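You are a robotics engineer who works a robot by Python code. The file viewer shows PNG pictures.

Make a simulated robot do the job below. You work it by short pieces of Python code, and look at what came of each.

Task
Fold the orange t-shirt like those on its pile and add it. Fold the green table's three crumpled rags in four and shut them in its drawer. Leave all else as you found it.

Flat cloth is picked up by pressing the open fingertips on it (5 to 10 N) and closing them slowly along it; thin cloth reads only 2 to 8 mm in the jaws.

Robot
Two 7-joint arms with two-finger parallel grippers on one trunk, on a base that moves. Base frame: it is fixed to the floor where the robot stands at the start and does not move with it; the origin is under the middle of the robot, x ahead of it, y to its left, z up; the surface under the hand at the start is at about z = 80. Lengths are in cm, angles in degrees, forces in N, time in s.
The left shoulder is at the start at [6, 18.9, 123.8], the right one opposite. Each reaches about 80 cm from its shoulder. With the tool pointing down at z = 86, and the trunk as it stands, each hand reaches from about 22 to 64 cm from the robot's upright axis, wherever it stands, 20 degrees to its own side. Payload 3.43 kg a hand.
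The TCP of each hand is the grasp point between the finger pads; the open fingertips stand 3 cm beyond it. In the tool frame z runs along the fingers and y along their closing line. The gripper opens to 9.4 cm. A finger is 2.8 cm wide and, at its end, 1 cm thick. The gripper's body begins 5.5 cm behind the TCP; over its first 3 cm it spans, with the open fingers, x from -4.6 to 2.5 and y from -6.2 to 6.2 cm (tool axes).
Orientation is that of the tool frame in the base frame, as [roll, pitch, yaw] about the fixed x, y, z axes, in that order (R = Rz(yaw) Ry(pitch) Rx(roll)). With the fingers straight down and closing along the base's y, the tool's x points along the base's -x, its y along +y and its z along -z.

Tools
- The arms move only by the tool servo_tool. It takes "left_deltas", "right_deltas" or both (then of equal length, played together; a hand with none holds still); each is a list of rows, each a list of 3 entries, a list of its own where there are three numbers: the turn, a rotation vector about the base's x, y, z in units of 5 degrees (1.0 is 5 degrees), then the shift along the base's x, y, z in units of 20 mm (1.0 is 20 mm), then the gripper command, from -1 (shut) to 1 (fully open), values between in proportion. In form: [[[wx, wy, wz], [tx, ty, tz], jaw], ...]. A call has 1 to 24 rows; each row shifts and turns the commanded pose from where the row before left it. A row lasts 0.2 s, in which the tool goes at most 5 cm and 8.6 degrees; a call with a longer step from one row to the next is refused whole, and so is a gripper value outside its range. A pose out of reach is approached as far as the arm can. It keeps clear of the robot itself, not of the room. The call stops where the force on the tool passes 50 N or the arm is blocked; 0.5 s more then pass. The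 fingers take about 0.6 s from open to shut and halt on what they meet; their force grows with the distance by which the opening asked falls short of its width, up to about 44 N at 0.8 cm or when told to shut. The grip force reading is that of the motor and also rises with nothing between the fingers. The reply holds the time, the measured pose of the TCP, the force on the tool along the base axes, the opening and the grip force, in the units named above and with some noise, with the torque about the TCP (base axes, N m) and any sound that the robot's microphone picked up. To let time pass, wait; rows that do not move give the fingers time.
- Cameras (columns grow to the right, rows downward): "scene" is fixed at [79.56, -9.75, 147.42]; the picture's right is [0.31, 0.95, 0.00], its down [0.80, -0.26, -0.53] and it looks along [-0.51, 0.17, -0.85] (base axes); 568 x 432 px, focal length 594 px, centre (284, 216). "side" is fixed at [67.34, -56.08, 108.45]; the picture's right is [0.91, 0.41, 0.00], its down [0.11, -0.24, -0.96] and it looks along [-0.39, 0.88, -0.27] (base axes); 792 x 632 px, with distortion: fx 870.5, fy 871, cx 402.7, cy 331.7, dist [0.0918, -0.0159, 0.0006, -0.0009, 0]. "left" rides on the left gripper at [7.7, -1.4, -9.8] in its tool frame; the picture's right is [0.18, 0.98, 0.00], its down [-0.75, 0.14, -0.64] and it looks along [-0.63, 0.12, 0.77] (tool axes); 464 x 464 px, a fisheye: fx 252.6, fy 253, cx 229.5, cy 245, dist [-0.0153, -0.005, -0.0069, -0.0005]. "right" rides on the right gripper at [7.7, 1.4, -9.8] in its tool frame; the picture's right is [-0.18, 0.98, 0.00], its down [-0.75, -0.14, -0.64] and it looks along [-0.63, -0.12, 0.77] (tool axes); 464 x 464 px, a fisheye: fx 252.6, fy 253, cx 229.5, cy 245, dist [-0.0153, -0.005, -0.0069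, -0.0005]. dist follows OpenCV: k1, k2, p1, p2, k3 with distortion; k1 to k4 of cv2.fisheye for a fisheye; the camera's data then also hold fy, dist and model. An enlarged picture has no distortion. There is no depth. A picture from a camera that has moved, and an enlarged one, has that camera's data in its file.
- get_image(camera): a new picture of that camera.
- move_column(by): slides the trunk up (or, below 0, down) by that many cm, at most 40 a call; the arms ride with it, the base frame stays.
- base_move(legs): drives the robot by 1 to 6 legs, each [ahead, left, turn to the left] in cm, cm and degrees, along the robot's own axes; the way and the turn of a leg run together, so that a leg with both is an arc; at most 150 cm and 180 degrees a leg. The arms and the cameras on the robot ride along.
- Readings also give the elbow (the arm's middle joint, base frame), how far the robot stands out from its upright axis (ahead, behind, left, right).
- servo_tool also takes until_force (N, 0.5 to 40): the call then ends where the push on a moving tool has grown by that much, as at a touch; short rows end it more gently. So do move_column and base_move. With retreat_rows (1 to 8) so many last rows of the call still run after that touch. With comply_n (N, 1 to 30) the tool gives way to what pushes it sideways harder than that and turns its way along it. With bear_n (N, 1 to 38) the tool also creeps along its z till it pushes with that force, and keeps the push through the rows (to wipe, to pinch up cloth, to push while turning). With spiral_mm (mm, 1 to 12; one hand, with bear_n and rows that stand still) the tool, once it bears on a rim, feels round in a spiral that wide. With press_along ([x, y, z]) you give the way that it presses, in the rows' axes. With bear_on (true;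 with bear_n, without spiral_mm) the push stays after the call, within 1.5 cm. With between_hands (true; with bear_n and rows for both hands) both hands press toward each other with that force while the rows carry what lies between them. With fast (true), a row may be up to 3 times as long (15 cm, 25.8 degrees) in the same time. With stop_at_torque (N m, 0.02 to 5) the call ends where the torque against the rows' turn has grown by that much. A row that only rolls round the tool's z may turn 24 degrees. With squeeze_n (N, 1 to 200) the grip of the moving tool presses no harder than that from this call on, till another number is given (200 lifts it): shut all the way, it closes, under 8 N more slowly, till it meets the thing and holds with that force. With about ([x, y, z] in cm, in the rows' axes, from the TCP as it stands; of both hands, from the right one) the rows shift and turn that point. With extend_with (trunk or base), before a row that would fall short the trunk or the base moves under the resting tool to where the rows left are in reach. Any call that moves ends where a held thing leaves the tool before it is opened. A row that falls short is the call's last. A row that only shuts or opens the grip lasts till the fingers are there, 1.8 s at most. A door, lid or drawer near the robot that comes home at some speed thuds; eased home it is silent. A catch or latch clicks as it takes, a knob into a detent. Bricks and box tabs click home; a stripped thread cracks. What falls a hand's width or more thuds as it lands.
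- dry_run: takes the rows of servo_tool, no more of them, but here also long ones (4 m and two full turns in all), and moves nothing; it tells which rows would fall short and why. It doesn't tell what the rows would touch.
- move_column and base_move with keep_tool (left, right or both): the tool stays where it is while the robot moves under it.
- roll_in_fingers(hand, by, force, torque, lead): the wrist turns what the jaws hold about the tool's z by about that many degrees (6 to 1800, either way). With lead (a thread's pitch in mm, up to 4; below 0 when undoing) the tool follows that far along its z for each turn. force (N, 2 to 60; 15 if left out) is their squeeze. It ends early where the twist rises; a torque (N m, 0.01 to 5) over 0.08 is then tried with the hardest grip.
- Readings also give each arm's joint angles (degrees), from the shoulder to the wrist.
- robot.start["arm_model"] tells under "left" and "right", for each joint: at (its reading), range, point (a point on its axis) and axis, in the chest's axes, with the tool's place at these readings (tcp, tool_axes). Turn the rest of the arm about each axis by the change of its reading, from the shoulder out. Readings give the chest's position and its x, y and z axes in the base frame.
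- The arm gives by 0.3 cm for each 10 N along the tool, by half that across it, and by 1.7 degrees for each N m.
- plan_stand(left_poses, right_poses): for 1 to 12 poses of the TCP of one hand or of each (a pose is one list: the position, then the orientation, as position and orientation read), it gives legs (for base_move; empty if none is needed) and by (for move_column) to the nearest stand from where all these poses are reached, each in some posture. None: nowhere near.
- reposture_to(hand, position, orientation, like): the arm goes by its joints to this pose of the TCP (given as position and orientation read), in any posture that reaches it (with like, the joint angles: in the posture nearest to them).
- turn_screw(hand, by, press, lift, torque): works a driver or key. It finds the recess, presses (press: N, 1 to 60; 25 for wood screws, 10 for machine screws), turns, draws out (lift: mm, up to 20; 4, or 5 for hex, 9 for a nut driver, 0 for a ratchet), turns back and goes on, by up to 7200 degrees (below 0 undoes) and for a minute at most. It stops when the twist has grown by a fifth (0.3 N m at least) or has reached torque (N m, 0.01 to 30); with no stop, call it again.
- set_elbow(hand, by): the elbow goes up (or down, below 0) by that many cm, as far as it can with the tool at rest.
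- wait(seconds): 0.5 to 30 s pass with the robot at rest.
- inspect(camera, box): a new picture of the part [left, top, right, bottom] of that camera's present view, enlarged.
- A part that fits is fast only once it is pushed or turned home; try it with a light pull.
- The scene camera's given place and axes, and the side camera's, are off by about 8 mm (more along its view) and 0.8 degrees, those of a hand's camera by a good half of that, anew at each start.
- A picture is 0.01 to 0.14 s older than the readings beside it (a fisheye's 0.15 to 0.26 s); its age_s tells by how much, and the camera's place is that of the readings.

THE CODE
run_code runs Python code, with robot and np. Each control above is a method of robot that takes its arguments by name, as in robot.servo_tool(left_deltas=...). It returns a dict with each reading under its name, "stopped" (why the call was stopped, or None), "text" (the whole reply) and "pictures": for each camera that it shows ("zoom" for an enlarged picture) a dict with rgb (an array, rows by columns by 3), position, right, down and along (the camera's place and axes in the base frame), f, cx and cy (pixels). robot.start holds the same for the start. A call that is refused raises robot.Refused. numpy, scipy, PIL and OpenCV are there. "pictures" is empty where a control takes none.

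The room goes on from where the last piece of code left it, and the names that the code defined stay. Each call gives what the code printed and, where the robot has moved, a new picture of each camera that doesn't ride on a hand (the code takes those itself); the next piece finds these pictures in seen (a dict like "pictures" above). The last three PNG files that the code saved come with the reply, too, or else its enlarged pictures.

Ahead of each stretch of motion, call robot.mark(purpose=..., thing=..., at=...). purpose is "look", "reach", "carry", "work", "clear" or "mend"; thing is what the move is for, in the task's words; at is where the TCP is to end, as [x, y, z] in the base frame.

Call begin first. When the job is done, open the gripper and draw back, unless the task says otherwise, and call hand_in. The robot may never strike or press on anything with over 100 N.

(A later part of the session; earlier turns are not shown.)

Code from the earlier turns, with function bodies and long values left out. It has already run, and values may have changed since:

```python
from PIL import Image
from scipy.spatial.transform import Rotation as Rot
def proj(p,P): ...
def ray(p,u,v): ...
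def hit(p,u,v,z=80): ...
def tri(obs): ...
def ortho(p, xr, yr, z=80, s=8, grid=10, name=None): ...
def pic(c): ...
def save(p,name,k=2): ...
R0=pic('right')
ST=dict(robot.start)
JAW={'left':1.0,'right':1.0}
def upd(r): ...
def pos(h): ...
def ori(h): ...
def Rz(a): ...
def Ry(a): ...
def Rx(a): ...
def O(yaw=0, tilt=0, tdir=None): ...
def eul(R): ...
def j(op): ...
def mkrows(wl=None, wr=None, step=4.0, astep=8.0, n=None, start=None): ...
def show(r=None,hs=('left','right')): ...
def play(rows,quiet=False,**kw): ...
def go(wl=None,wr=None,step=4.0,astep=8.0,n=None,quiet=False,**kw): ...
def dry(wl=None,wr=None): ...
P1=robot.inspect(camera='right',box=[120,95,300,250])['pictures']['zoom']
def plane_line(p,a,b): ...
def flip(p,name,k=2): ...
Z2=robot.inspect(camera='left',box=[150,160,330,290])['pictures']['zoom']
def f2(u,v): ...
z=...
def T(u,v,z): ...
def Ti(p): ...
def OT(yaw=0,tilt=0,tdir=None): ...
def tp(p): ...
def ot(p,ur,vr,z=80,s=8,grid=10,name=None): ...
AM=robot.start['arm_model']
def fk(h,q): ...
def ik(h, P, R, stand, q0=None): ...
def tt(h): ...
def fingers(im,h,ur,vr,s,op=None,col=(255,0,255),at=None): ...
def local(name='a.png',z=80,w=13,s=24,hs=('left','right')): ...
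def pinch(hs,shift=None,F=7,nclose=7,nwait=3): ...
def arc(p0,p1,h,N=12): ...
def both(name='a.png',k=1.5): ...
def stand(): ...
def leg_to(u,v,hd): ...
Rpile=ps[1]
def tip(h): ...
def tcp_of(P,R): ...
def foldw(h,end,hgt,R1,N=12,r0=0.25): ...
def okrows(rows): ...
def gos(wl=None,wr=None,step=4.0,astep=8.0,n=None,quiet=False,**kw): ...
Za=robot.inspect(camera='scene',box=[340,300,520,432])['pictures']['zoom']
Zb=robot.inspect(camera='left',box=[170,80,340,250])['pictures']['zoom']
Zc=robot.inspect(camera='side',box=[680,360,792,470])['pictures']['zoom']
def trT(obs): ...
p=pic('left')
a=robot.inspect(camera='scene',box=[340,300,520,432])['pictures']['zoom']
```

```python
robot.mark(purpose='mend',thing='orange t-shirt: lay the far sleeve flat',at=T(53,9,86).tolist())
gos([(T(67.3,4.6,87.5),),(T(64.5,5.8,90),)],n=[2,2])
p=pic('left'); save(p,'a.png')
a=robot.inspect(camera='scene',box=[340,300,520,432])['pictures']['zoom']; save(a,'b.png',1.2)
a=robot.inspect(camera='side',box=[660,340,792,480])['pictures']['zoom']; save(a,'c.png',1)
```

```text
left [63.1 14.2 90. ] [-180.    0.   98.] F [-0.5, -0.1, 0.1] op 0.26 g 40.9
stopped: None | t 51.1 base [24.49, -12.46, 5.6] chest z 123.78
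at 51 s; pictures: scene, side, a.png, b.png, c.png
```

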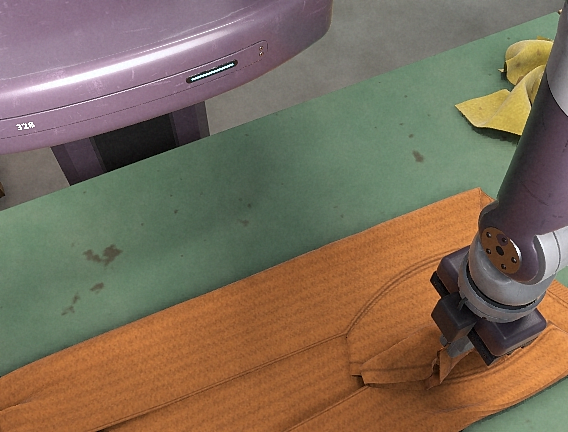

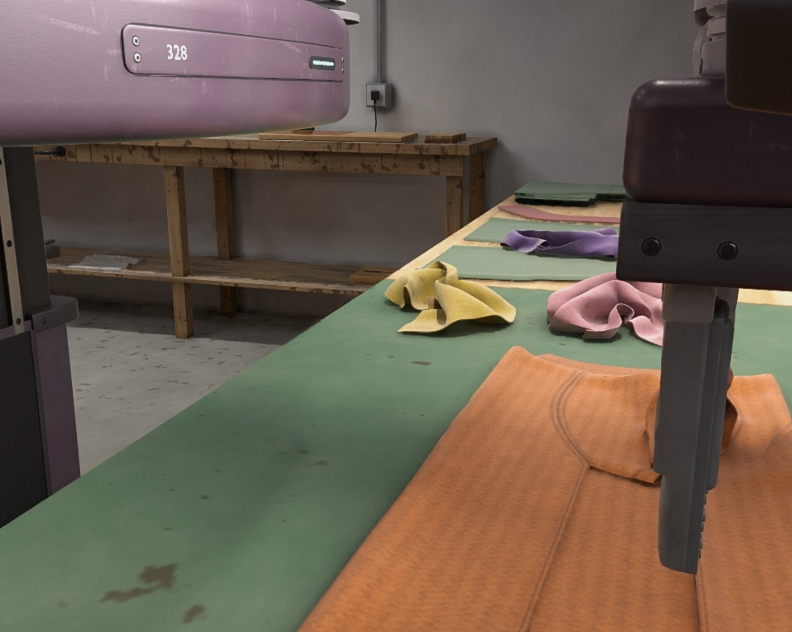

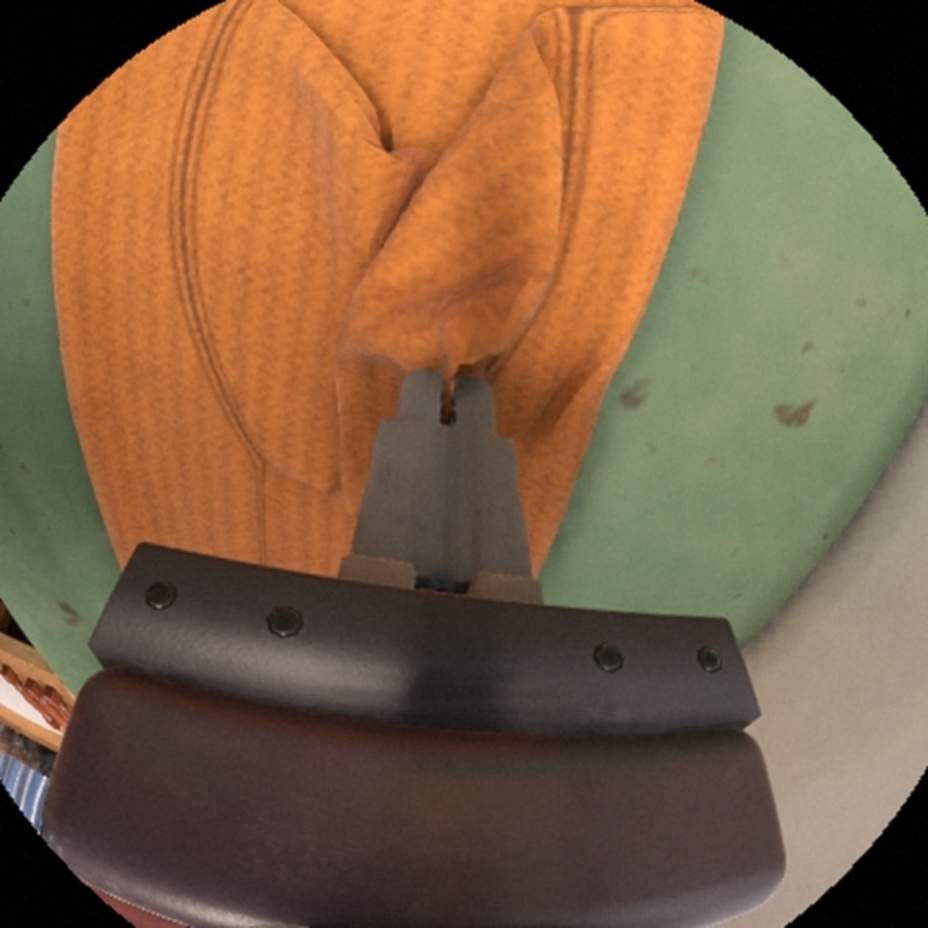

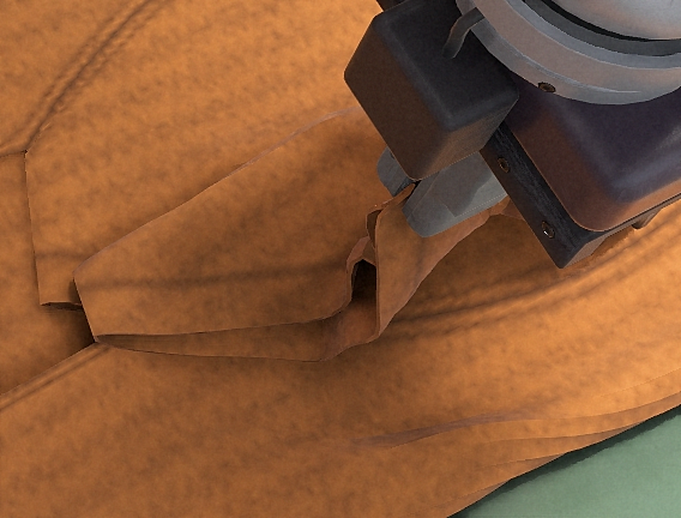

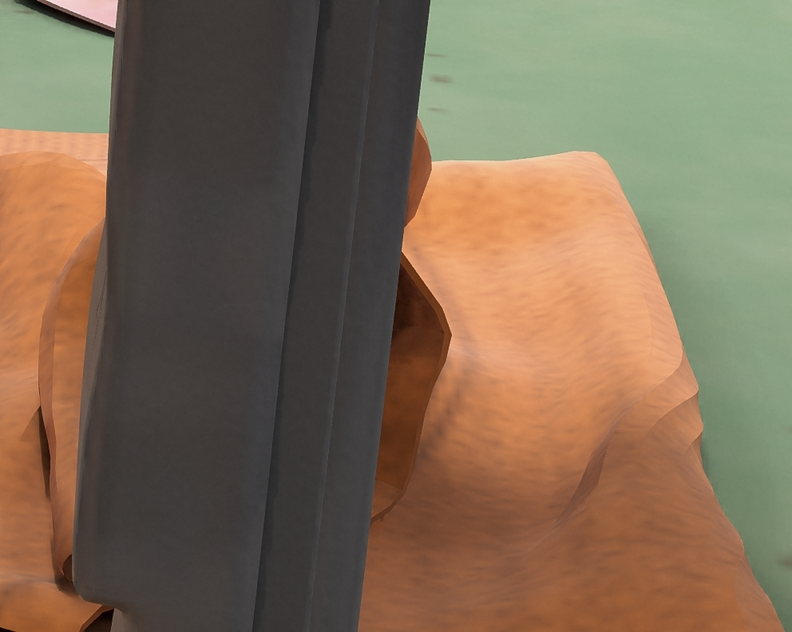

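```python
R=OT(-90,15,0)
gos([(T(60,7.5,91),OT(-90,5,0)),(T(55,8.7,89),OT(-90,10,0)),(tcp_of(T(52.6,9,82.9),R),R)],n=[2,2,2])
p=pic('left'); save(p,'a.png',1.5)
robot.mark(purpose='clear',thing='orange t-shirt',at=T(54,4,97).tolist())
pl=pos('left')
gos([(pl+T(-0.8,0,0.8),None,j(3)),(pl+T(-1.5,0,5),OT(-90,5,0),j(3.8)),(T(54,3,97),OT(-90),j(3.8))],n=[4,2,3])
ps=both('b.png')
```

```text
left [50.2 15.7 85.8] [165.  -0.  97.] F [0.2, -0.1, 0.4] op 0.26 g 40.0
stopped: None | t 53.2 base [24.49, -12.46, 5.6] chest z 123.79
left [53.1  9.9 97. ] [180.   0.  98.] F [-0.3, 0.2, 0.4] op 3.74 g 0.0
stopped: None | t 55.7 base [24.49, -12.46, 5.6] chest z 123.78
at 56 s; pictures: scene, side, a.png, b.png
```

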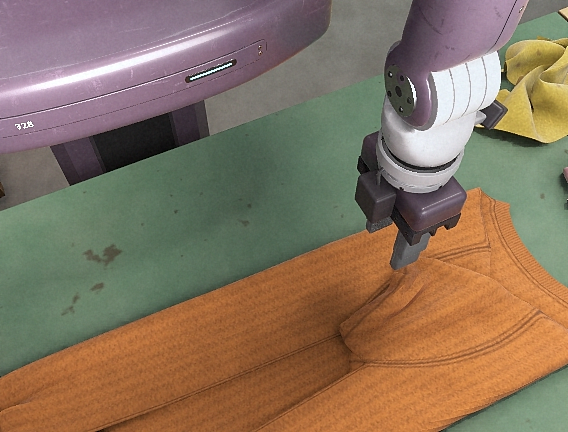

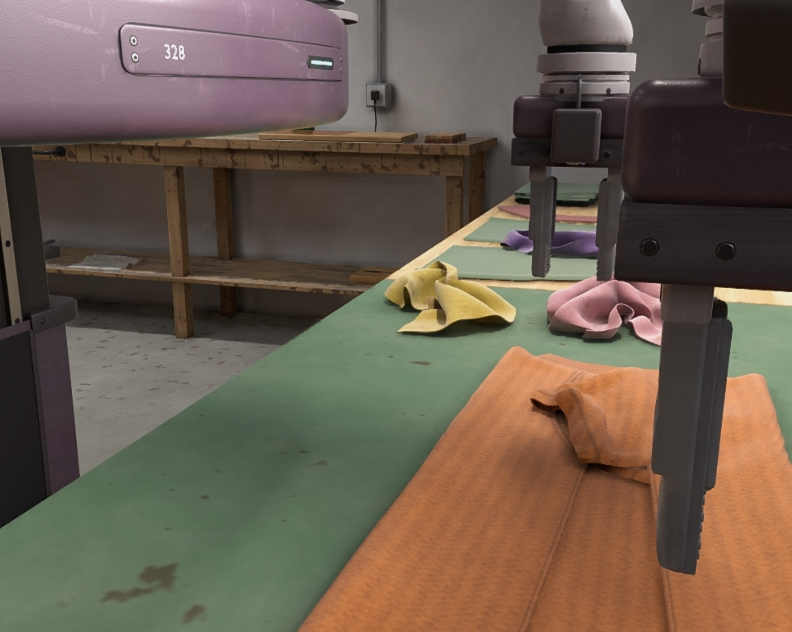

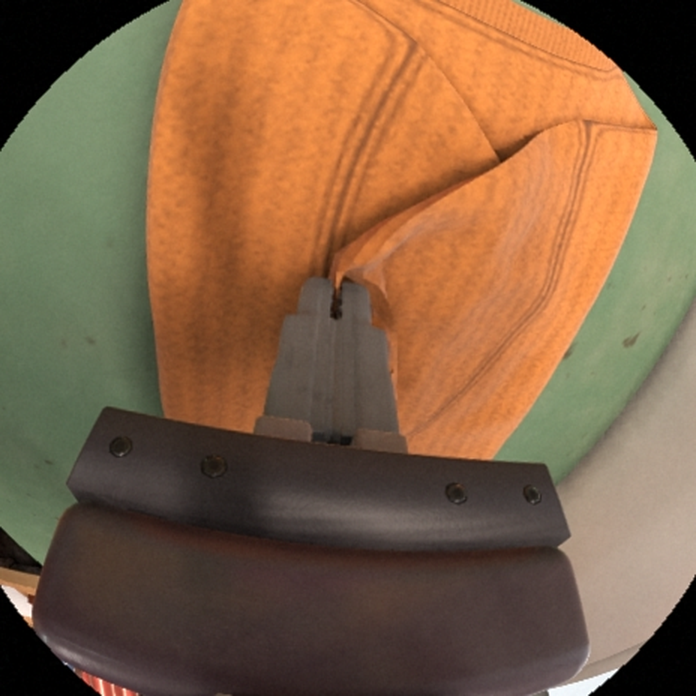

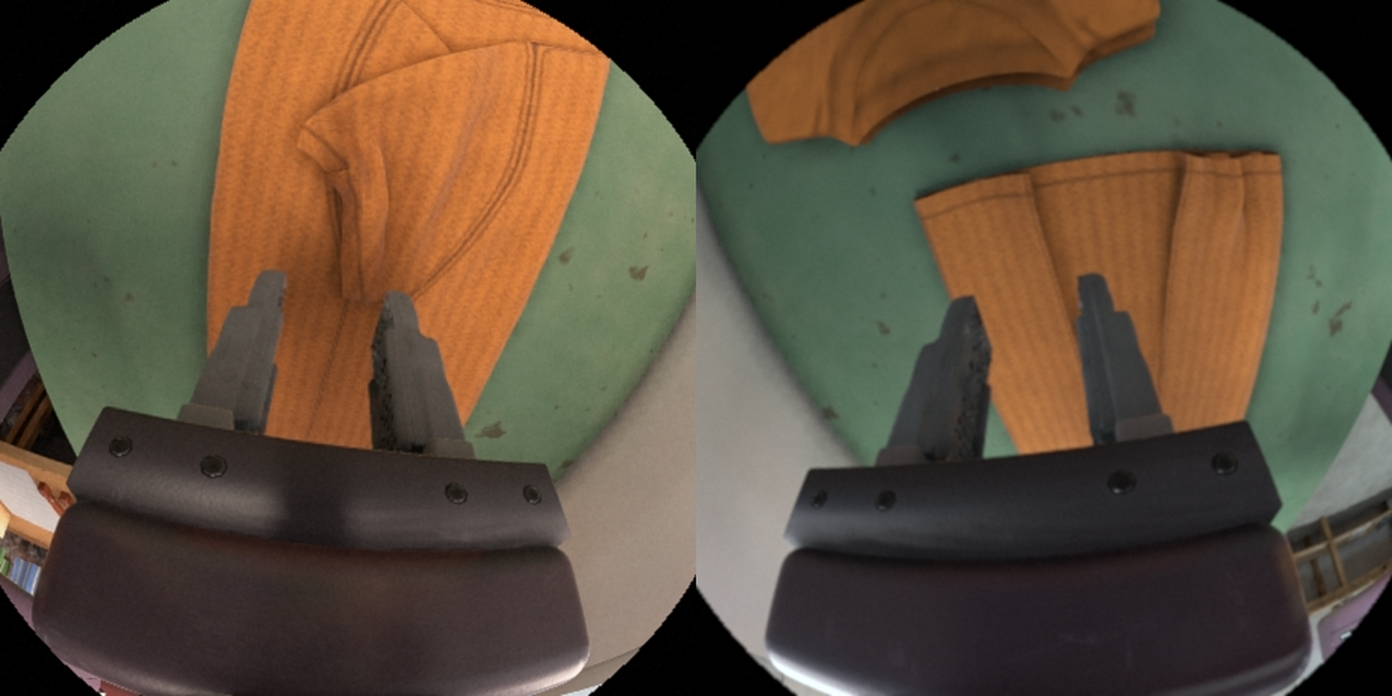

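```python
Image.fromarray(np.hstack([ot(ps[0],(38,80),(-15,32),z=81,s=14,grid=5),ot(ps[1],(38,80),(-58,-15),z=81,s=14,grid=5)])).save('a.png')
def hitU(p,px,py,u):
    q=tp(p); w=ray(q,px,py); o=q['position']; return o+w*(u-o[0])/w[0]
def fl(x,y): return (463.5-x/2,463.5-y/2)
for nm,q in[('drawer BL',(133,732)),('BR',(812,437)),('TR',(850,273)),('mount L',(430,528)),('mount R',(638,447)),('table edge',(500,325))]:
    print(nm,np.round(hitU(Z2,*fl(*q),20.0),1))
for q in[(490,572),(680,485)]: print('bar',[np.round(hitU(Z2,*fl(*q),u),1) for u in(16,15,14)])
D=pic('side'); b=ST['robot x, y, heading']
for q in[(80,470),(78,305)]:
    w=ray(D,*q); o=np.array(D['position']); Rb=Rz(b[2]).as_matrix(); wl_=Rb.T@w; ol=Rb.T@(o-[b[0],b[1],0]); print('col',[np.round(ol+wl_*(y-ol[1])/wl_[1],1) for y in(8,10,12)])
for st in[(20,-22,-20,118),(21,-22,-12,118),(20,-22,-20,123.7)]:
  for t,td in((70,0),(80,0),(75,-15)):
    RL=Rz(td)*OT(-90,t,0); RR=Rz(td)*OT(90,t,0)
    print(st,t,td,ik('left',tcp_of(T(79.5,-57,112),RL),RL,st),ik('right',tcp_of(T(79.5,-81,112),RR),RR,st))
```

```text
drawer BL [20.  53.2 66.8]
BR [20.  16.4 66.3]
TR [20.  16.4 76.2]
mount L [20.  40.4 70.9]
mount R [20.  29.2 70.6]
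table edge [20.  37.4 79.6]
bar [array([16. , 40.1, 71.5]), array([15. , 40.9, 72.7]), array([14. , 41.6, 73.8])]
bar [array([16. , 30.4, 71.6]), array([15. , 31.5, 72.8]), array([14. , 32.6, 73.9])]
col [array([-8.5,  8. , 78. ]), array([-10.2,  10. ,  76.9]), array([-11.9,  12. ,  75.8])]
col [array([-7.1,  8. , 92.2]), array([-8.7, 10. , 91.6]), array([-10.4,  12. ,  91. ])]
(20, -22, -20, 118) 70 0 (0.0, array([ -43.,   73.,  -13.,   54.,  100.,  -58., -164.])) (0.0, array([ 26.,  58.,   9.,  51., -90., -42., -20.]))
(20, -22, -20, 118) 80 0 (0.0, array([ -44.,   68.,    2.,   48.,   87.,  -63., -153.])) (0.0, array([ 26.,  70., -12.,  68., -70., -49., -39.]))
(20, -22, -20, 118) 75 -15 (0.0, array([-40.,  40.,  47.,  31., -98.,  44.,  25.])) (0.0, array([ 21.,  51.,  10.,  68., -50., -33., -52.]))
(21, -22, -12, 118) 70 0 (1.5, array([-50.,  74., -12.,  51., -80.,  53.,  14.])) (0.0, array([ 37.,  44.,  30.,  46., -89., -45., -23.]))
(21, -22, -12, 118) 80 0 (2.6, array([-50.,  60.,  29.,  22., -90.,  53.,  18.])) (0.0, array([ 37.,  62.,  -6.,  75., -69., -53., -45.]))
(21, -22, -12, 118) 75 -15 (0.0, array([ -48.,   66.,  -12.,   70.,   75.,  -45., -145.])) (0.0, array([ 32.,  27.,  75.,  11., -79., -28., -21.]))
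(20, -22, -20, 123.7) 70 0 (1.2, array([-42.,  75., -12.,  59., -86.,  53.,  26.])) (0.0, array([ 26.,  65.,   7.,  52., -83., -43., -28.]))
(20, -22, -20, 123.7) 80 0 (0.0, array([ -44.,   70.,   26.,   20.,   89.,  -63., -157.])) (0.0, array([ 26.,  72.,  -1.,  59., -67., -51., -44.]))
(20, -22, -20, 123.7) 75 -15 (0.0, array([-40.,  48.,  62.,   4., -93.,  43.,  19.])) (0.5, array([ 21.,  54.,  21.,  57., -50., -35., -53.]))
at 56 s; pictures: a.png
```

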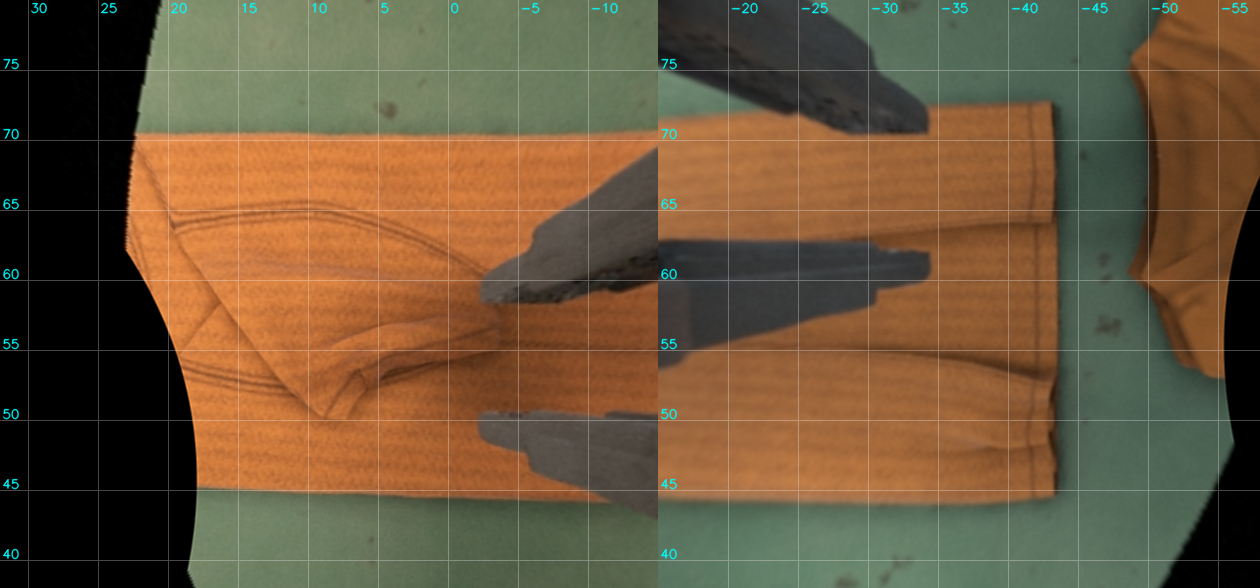

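```python
S=pic('scene'); ot(S,(38,80),(-40,32),z=81,s=14,grid=5,name='a.png')
Pz=robot.inspect(camera='right',box=[0,0,330,130])['pictures']['zoom']
Image.fromarray(np.hstack([ot(p,(48,88),(-92,-44),z=83,s=12,grid=5) for p in(P1,Rpile)])).save('b.png')
Image.fromarray(np.hstack([ot(p,(48,88),(-92,-44),z=83,s=12,grid=5) for p in(Pz,R0)])).save('c.png')
```

```text
at 56 s; pictures: a.png, b.png, c.png
```

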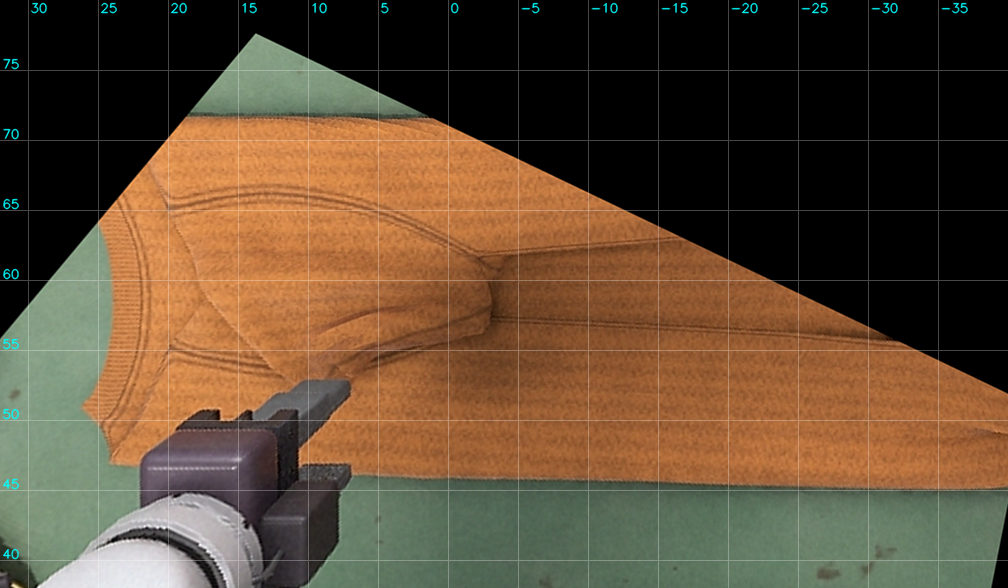

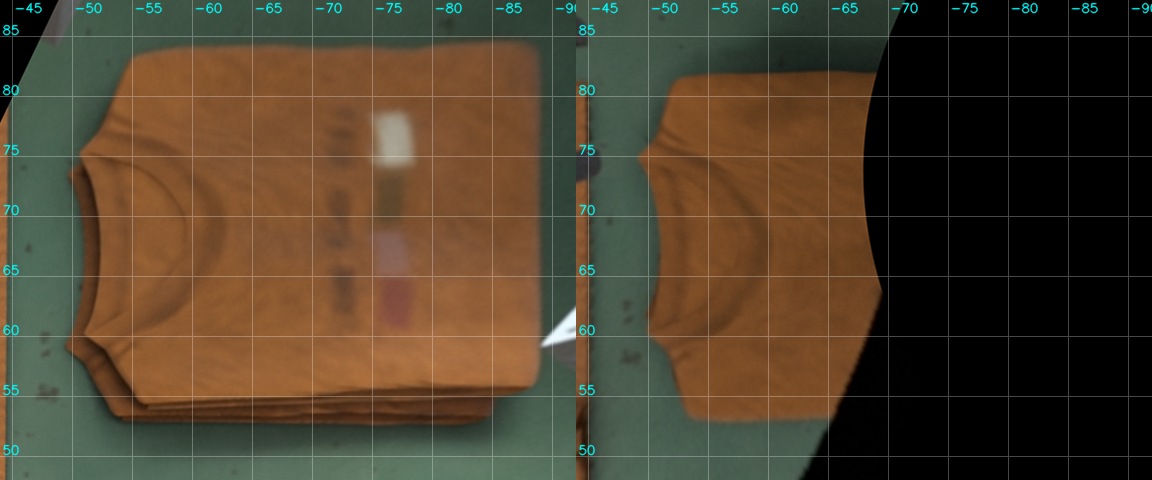

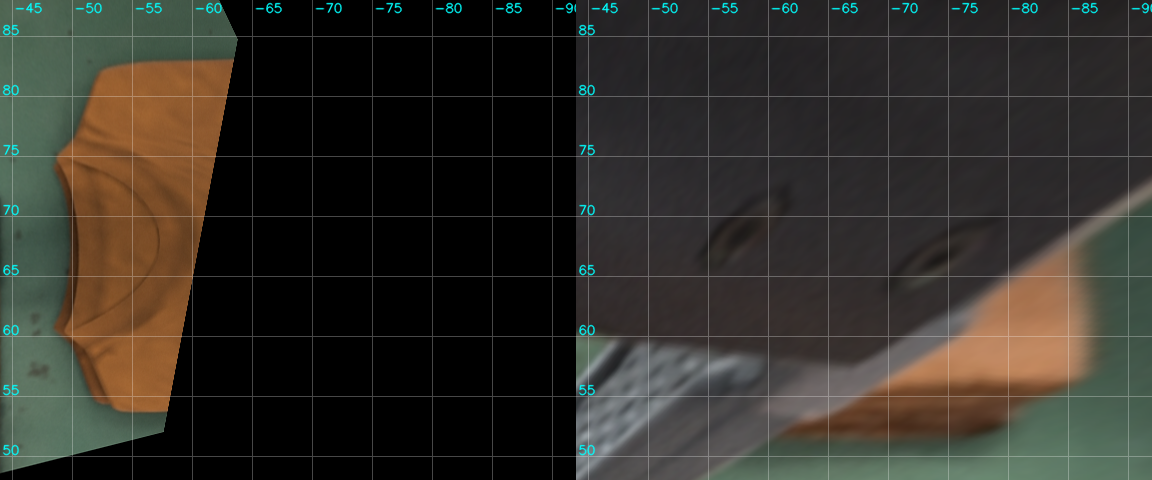

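```python
wl=[(T(64,8.3,92),OT(-25),j(8)),(T(65.8,8.3,85.6),OT(0),1)]
wr=[(T(50,-6,95),OT(20),j(8)),(T(49.9,8.3,85.6),OT(0),1)]
rows=mkrows(wl,wr,step=4.5); print(okrows(rows))
print(okrows(mkrows(wl+[(T(69,8.3,84),)],wr+[(T(46.7,8.3,84),)],step=4.5)))
```

```text
True
True
at 56 s; pictures: scene, side
```

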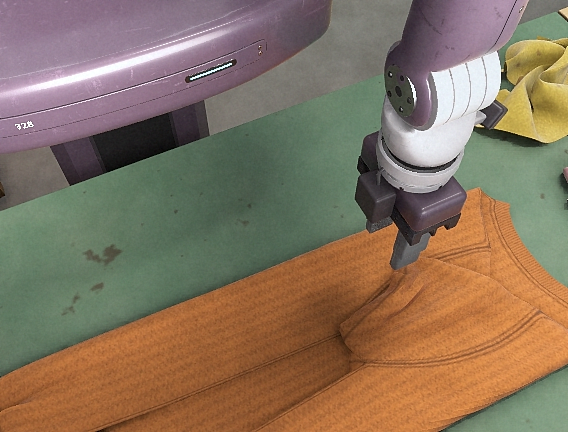

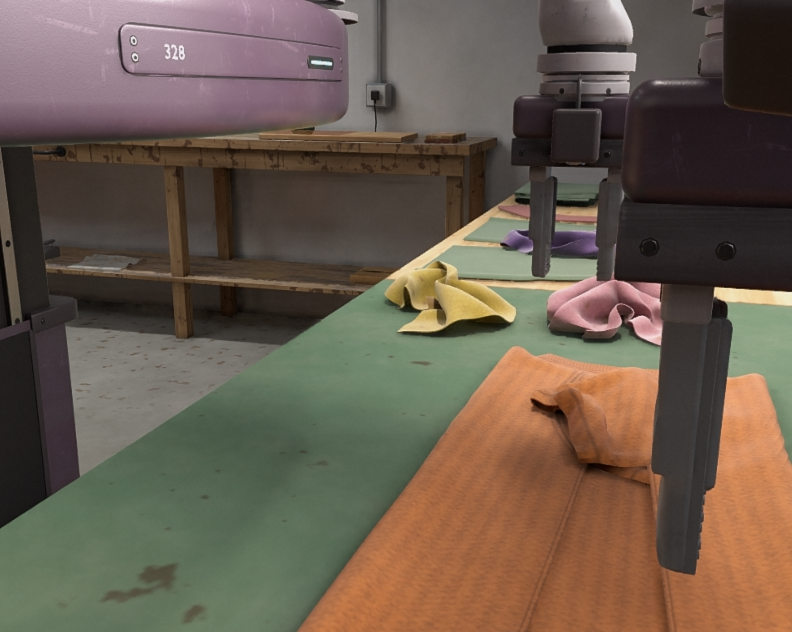

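```python
RL=OT(0,5,180); RR=OT(0,8,0)
robot.mark(purpose='work',thing='orange t-shirt: widen the fold to the width of the pile',at=T(69,8.3,84).tolist())
wl=[(T(65,8.3,92),OT(-25),j(8)),(tcp_of(T(65.9,8.3,81.8),RL),RL,1)]
wr=[(T(50,-6,95),OT(20),j(8)),(tcp_of(T(49.9,8.3,82.0),RR),RR,1)]
gos(wl,wr,step=4.5)
z=[[0,0,0],[0,0,0],1.]
rows={'left':[z]*3+[[[0,0,0],(T(1.6,0,0)/4/2).tolist(),1.]]*4,'right':[z]*3+[[[0,0,0],(T(-1.6,0,0)/4/2).tolist(),1.]]*4}
r=play(rows,bear_n=3)
ps=both()
```

```text
left hand would fall short: row 13 (row 13: the arm would meet the other arm; short by 1.0 cm and 4.0 degrees; another posture of the arm reaches the last pose; with extend_with the robot looks for a place from which the rows are in reach)
Traceback (most recent call last):
  File "code38", line 6, in <module>
    gos(wl,wr,step=4.5)
    ~~~^^^^^^^^^^^^^^^^
  File "code28", line 19, in gos
    if not okrows(rows): raise RuntimeError('out of reach; not moved')
                         ^^^^^^^^^^^^^^^^^^^^^^^^^^^^^^^^^^^^^^^^^^^^^
RuntimeError: out of reach; not moved
at 56 s; pictures: scene, side
```

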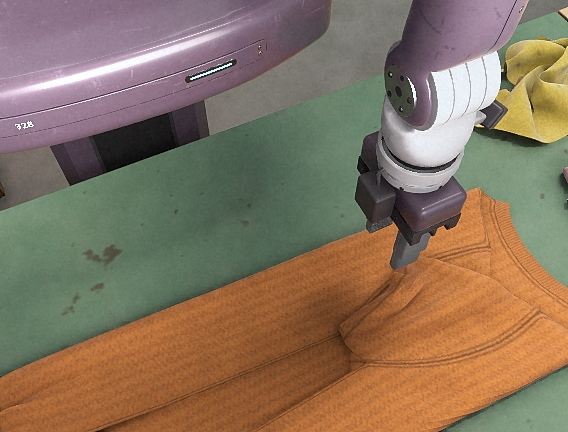

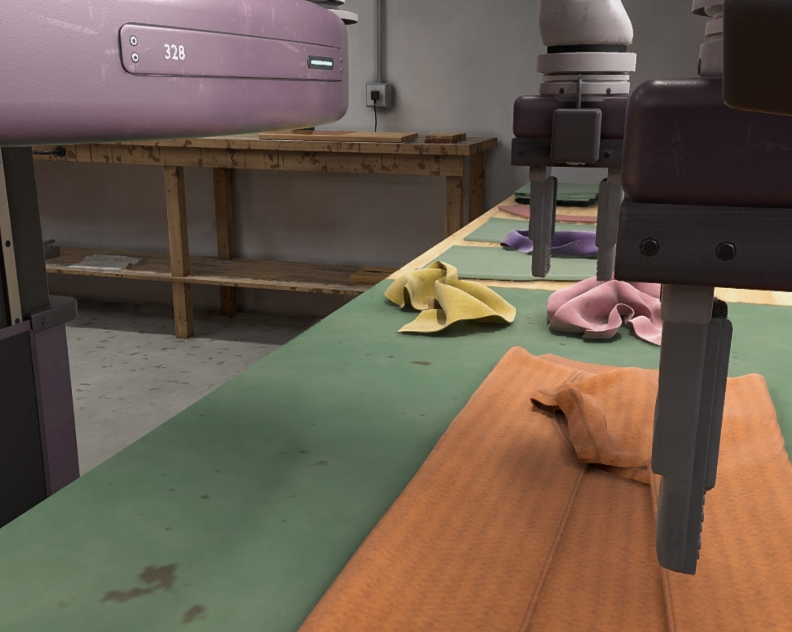

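```python
wl=[(T(64,8.3,92),OT(-25),j(8)),(T(65.9,8.3,84.8),OT(0),1)]
wr=[(T(50,-6,95),OT(20),j(8)),(T(49.8,8.3,85.0),OT(0),1)]
gos(wl,wr,step=4.5)
z=[[0,0,0],[0,0,0],1.]
rows={'left':[z]*3+[[[0,0,0],(T(1.6,0,0)/4/2).tolist(),1.]]*4,'right':[z]*3+[[[0,0,0],(T(-1.6,0,0)/4/2).tolist(),1.]]*4}
r=play(rows,bear_n=3)
ps=both()
```

```text
left [64.2 17.  84.8] [ 180.    0. -172.] F [-0.3, 0.0, 0.3] op 9.4 g 0.1
right [48.2 14.7 85. ] [-180.   -0. -172.] F [0.1, -0.3, 0.0] op 9.4 g 0.1
stopped: None | t 60.2 base [24.49, -12.46, 5.6] chest z 123.78
left [65.8 17.3 84.1] [ 180.    0. -172.] F [-0.6, 0.1, 0.2] op 9.4 g 0.1
right [46.9 14.6 84.3] [-180.    0. -173.] F [-0.1, -0.5, 0.0] op 9.4 g 0.0
stopped: stopped in row 7 (left hand): the arm was blocked (upper arm on the other arm); the commanded pose is now the measured one | t 62.3 base [24.49, -12.46, 5.6] chest z 123.77
at 62 s; hardest press of base, trunk or arm so far: 54 N; pictures: scene, side, a.png
```

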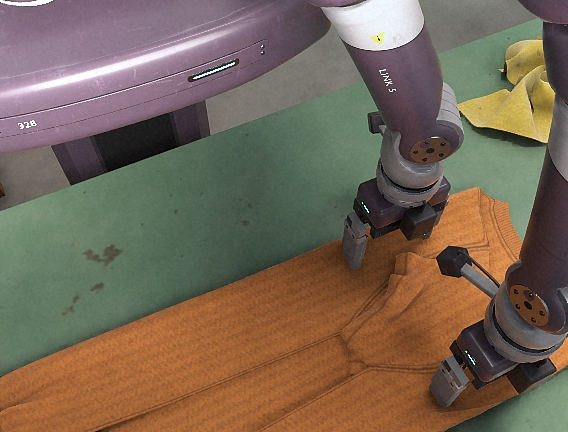

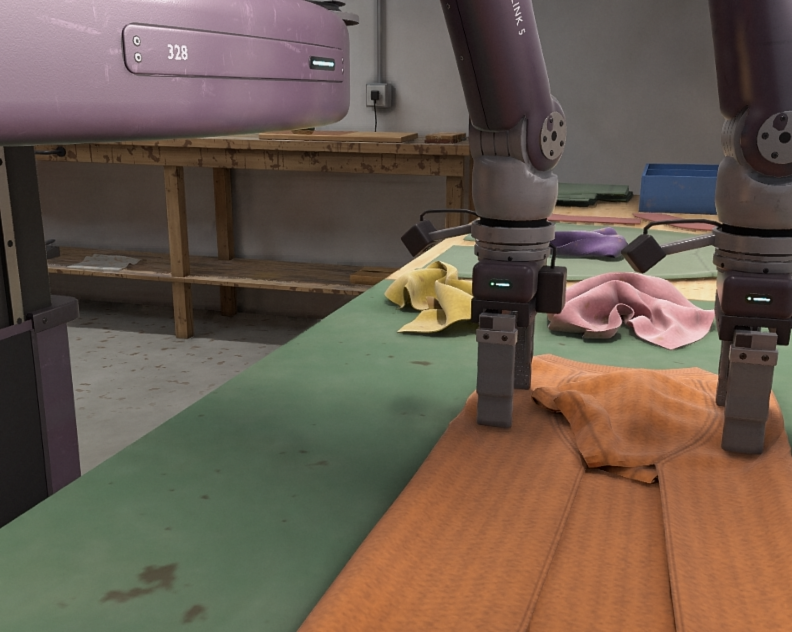

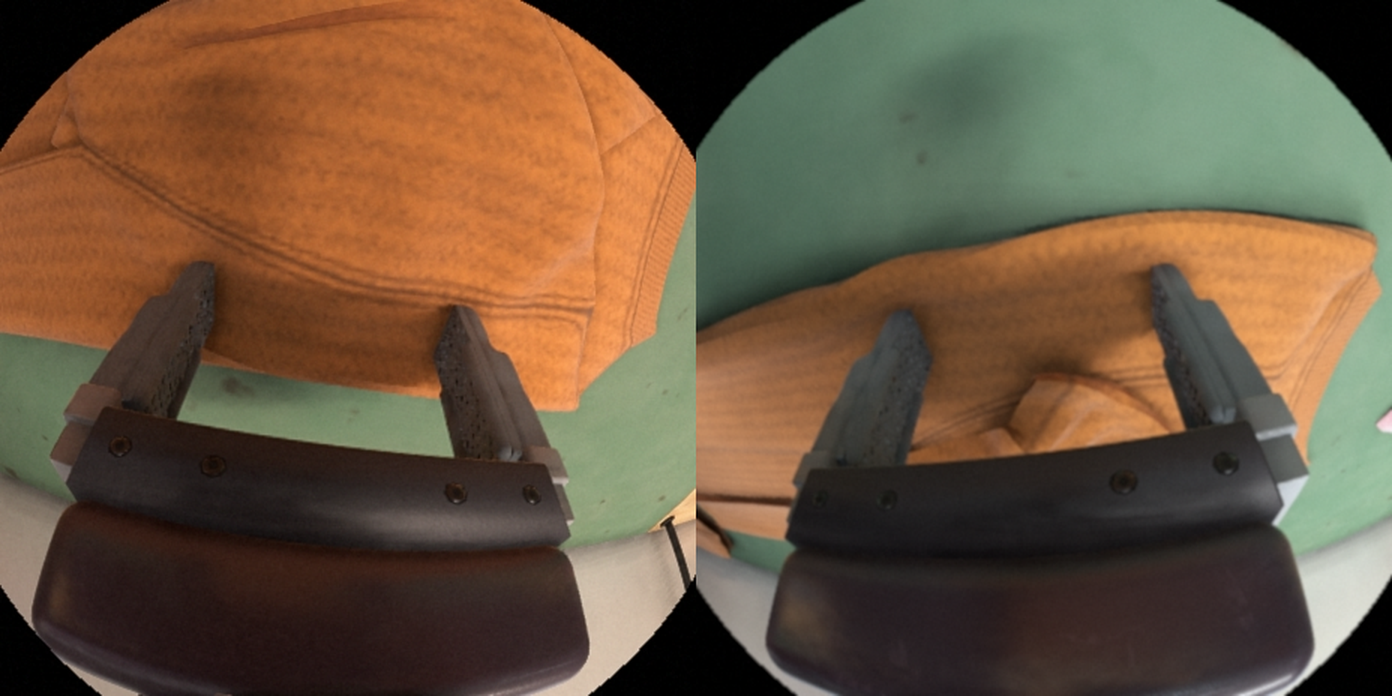

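```python
print(Ti(ST['left_elbow']),Ti(ST['right_elbow']),ST['left_joint angles'],ST['right_joint angles'])
S=pic('scene'); ot(S,(38,80),(-40,32),z=81,s=14,grid=5,name='a.png')
Image.fromarray(np.hstack([ot(ps[0],(38,80),(-15,32),z=80.8,s=14,grid=5),ot(ps[1],(38,80),(-15,32),z=81,s=14,grid=5)])).save('b.png')
```

```text
[ 57.40909859   6.95611953 130.09      ] [ 41.60152632  -5.77953353 127.3       ] [9.8, 52.7, 36.6, 76.6, -0.5, 13.8, -7.3] [-66.5, 83.7, -12.5, 81.2, -0.2, 27.5, 64.7]
at 62 s; hardest press of base, trunk or arm so far: 54 N; pictures: a.png, b.png
```

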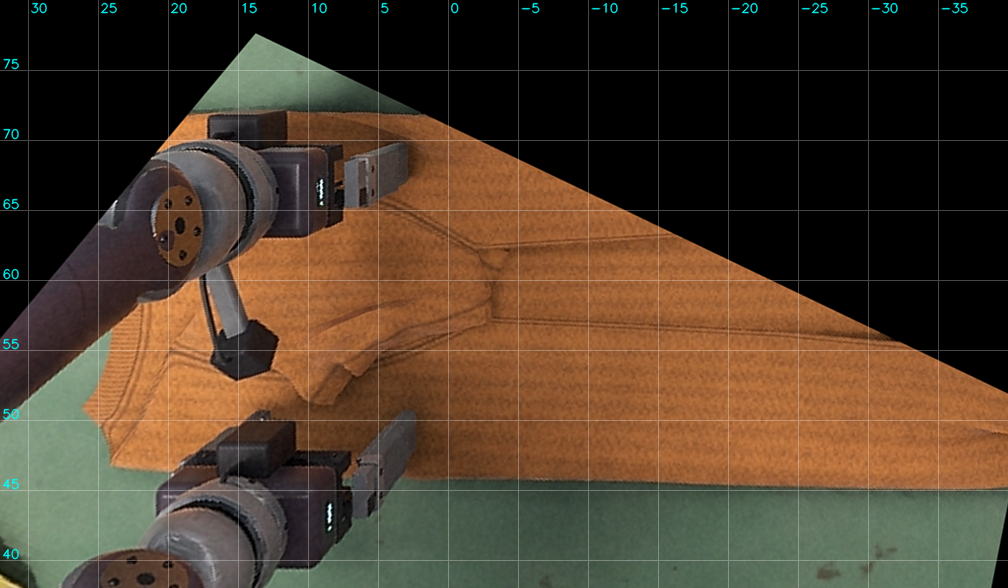

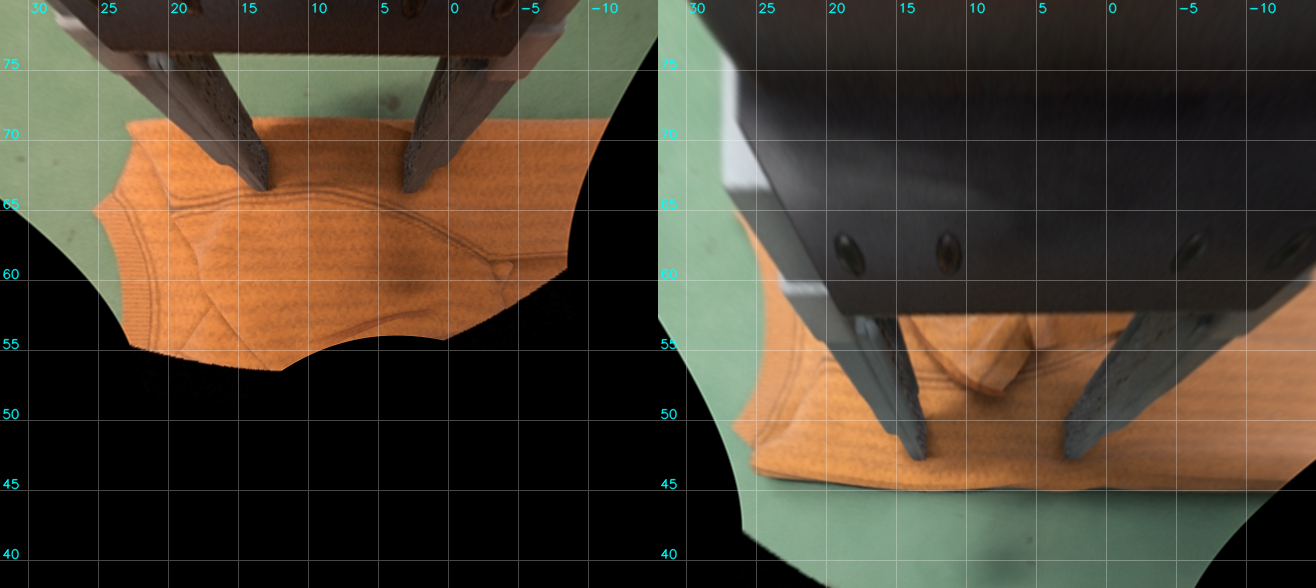

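```python
robot.mark(purpose='mend',thing='part the arms after their touch',at=T(48.5,0,89).tolist())
pl,pr=tt('left'),tt('right')
gos([(T(pl[0],pl[1]+0.6,86.5),),(T(pl[0],pl[1]+1,89),)],[(T(pr[0],pr[1]-1.5,86.8),),(T(pr[0],pr[1]-9,90),)],n=[2,2])
RL=OT(0,10,0)
robot.mark(purpose='reach',thing='orange t-shirt, hem corners',at=T(69.3,-39.9,88).tolist())
gos([(T(68,-14,93),OT(0,4,0),j(7)),(tcp_of(T(69.6,-39.9,85),RL),RL,j(5))],[(T(47.5,-30,92),OT(0),j(7)),(T(47.2,-39.9,88),OT(0),j(5))],step=4.5)
print(Ti(ST['left_elbow']),Ti(ST['right_elbow']))
local(z=80.8)
```

```text
left [65.8 17.3 84.1] [ 180.    0. -172.] F [-0.7, -0.2, 0.0] op 9.4 g 0.0
right [46.9 14.6 84.3] [-180.    0. -173.] F [0.0, -0.2, 0.1] op 9.4 g 0.0
stopped: stopped in row 1 (left hand): the arm was blocked (arm near the other arm); the commanded pose is now the measured one | t 63.6 base [24.49, -12.46, 5.6] chest z 123.62
!! left ended off by [ 0.2 -1.  -4.9] time: 63.6
left_position: [65.81, 17.28, 84.1]
left_orientation: [179.9, 0.1, -172.5]
left_ft_force: [-0.7, -0.2, 0.0]
left_torque: [0.02, -0.07, 0.0]
left_opening: 9.4
left_grasp_force: 0.0
left_join
!! right ended off by [-1.2  8.9 -5.7] time: 63.6
left_position: [65.81, 17.28, 84.1]
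left_orientation: [179.9, 0.1, -172.5]
left_ft_force: [-0.7, -0.2, 0.0]
left_torque: [0.02, -0.07, 0.0]
left_opening: 9.4
left_grasp_force: 0.0
left_join
left [68.7 -2.  91.8] [ 180.    4. -172.] F [-0.5, -0.1, -0.2] op 6.7 g 0.1
right [ 50.3 -18.4  91.1] [ 179.   -0. -172.] F [0.3, 0.0, 0.1] op 6.7 g 0.0
stopped: stopped in row 10 (right hand): the arm was blocked (arm near the robot's body); the commanded pose is now the measured one | t 66.8 base [24.49, -12.44, 5.6] chest z 123.56
!! left ended off by [-5.  28.5  3.9] time: 66.8
left_position: [68.69, -2.01, 91.82]
left_orientation: [179.8, 3.6, -172.3]
left_ft_force: [-0.5, -0.1, -0.2]
left_torque: [0.03, -0.07, -0.01]
left_opening: 6.7
left_grasp_force: 0.1
left_
!! right ended off by [-1.7 15.   3.1] time: 66.8
left_position: [68.69, -2.01, 91.82]
left_orientation: [179.8, 3.6, -172.3]
left_ft_force: [-0.5, -0.1, -0.2]
left_torque: [0.03, -0.07, -0.01]
left_opening: 6.7
left_grasp_force: 0.1
left_
[ 50.37411898  -5.10884885 133.6       ] [ 52.80060668 -22.68594353 138.3       ]
at 67 s; hardest press of base, trunk or arm so far: 54 N; pictures: scene, side, a.png
```

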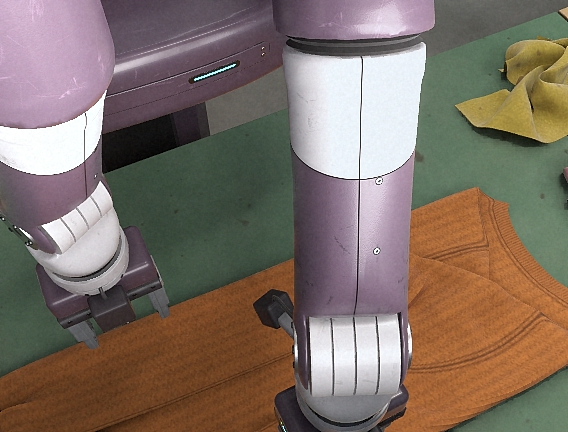

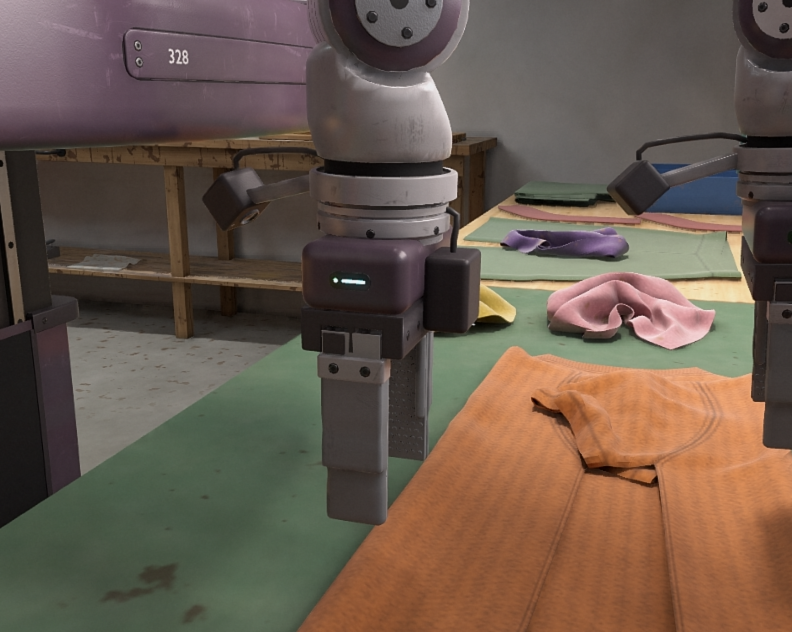

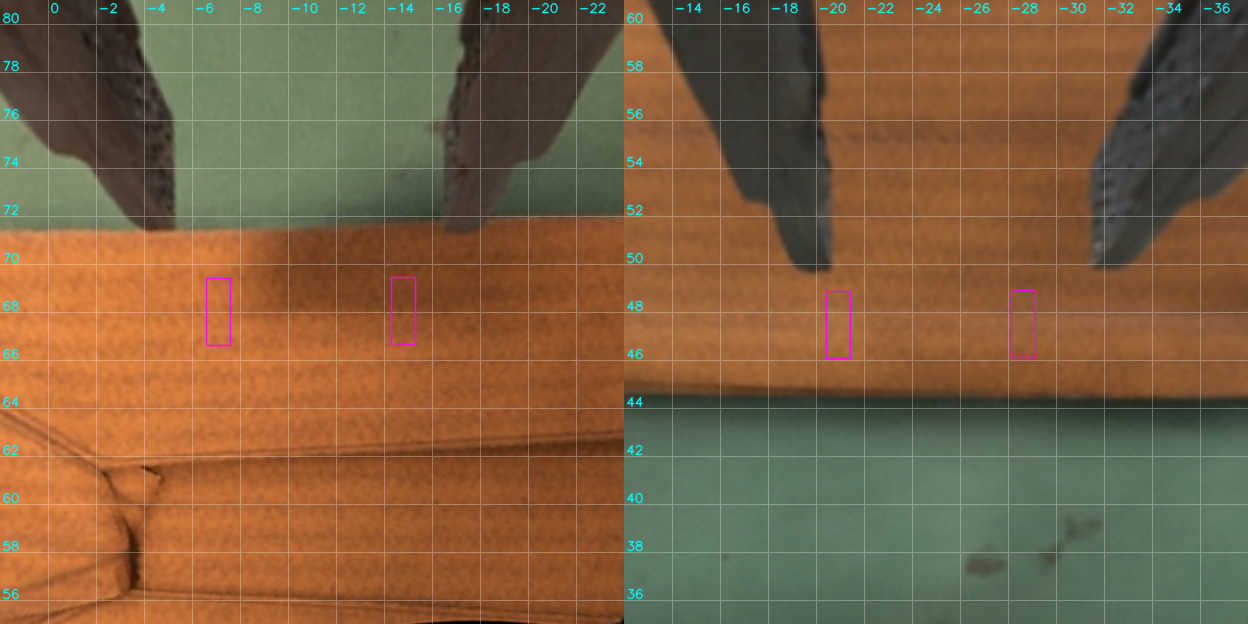

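```python
JAW['left']=j(ST['left_opening']); JAW['right']=j(ST['right_opening'])
def gos(wl=None,wr=None,step=4.0,astep=8.0,n=None,quiet=False,**kw):
    rows=mkrows(wl,wr,step,astep,n)
    if not okrows(rows): raise RuntimeError('out of reach; not moved')
    r=play(rows,quiet,**kw)
    if kw.get('until_force'): return r
    if r['stopped']:
        for h in rows: JAW[h]=-1. if ST[h+'_grasp_force']>3 else j(ST[h+'_opening'])
        raise RuntimeError('stopped: '+r['stopped'])
    for h,w in(('left',wl),('right',wr)):
        if w is not None and w[-1][0] is not None and np.linalg.norm(pos(h)-w[-1][0])>1.2: raise RuntimeError('%s ended off by %s'%(h,np.round(pos(h)-w[-1][0],1)))
    return r
def links(h,q=None,st=None):
    m=AM[h]; q=ST[h+'_joint angles'] if q is None else q; pts=[np.array(x,float) for x in m['point']]+[np.array(m['tcp'],float)]
    for i in range(6,-1,-1):
        Q=Rot.from_rotvec(np.array(m['axis'][i])*np.radians(q[i]-m['at'][i])).as_matrix(); c=np.array(m['point'][i])
        for k in range(i+1,8): pts[k]=c+Q@(pts[k]-c)
    st=stand() if st is None else st
    return [Rz(st[2]).apply(p)+[st[0],st[1],st[3]] for p in pts[1:]]
def gap(ql=None,qr=None,st=None):
    def samp(P): return np.vstack([np.linspace(P[i],P[i+1],8) for i in range(len(P)-1)])
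    A=samp(links('left',ql,st)); B=samp(links('right',qr,st)); d=np.linalg.norm(A[:,None]-B[None],axis=2); return round(float(d.min()),1)
print('at the touch',gap([9.8,52.7,36.6,76.6,-0.5,13.8,-7.3],[-66.5,83.7,-12.5,81.2,-0.2,27.5,64.7]),'now',gap())
RL=OT(0,9,0)
robot.mark(purpose='reach',thing='orange t-shirt, hem corners',at=T(69.3,-39.9,87).tolist())
gos([(T(69,-17,91),OT(0,4,0),j(6)),(T(69.2,-30,89.5),OT(0,7,0),j(5)),(tcp_of(T(69.8,-39.9,84),RL),RL,j(5))],[(T(50,-30,89.5),OT(0),j(6)),(T(49,-38,88),OT(0),j(5)),(T(47.4,-39.9,87),OT(0),j(5))],step=4)
print('gap',gap())
local(z=80.8)
```

```text
at the touch 10.6 now 15.4
left [ 74.  -30.8  86.9] [ 180.    9. -172.] F [0.2, 0.2, 0.3] op 5.0 g 0.1
right [ 52.3 -33.6  86.9] [ 180.   -0. -172.] F [0.2, -0.1, -0.1] op 5.0 g 0.0
stopped: None | t 69.4 base [24.49, -12.46, 5.6] chest z 123.17
gap 12.3
at 69 s; hardest press of base, trunk or arm so far: 54 N; pictures: scene, side, a.png
```

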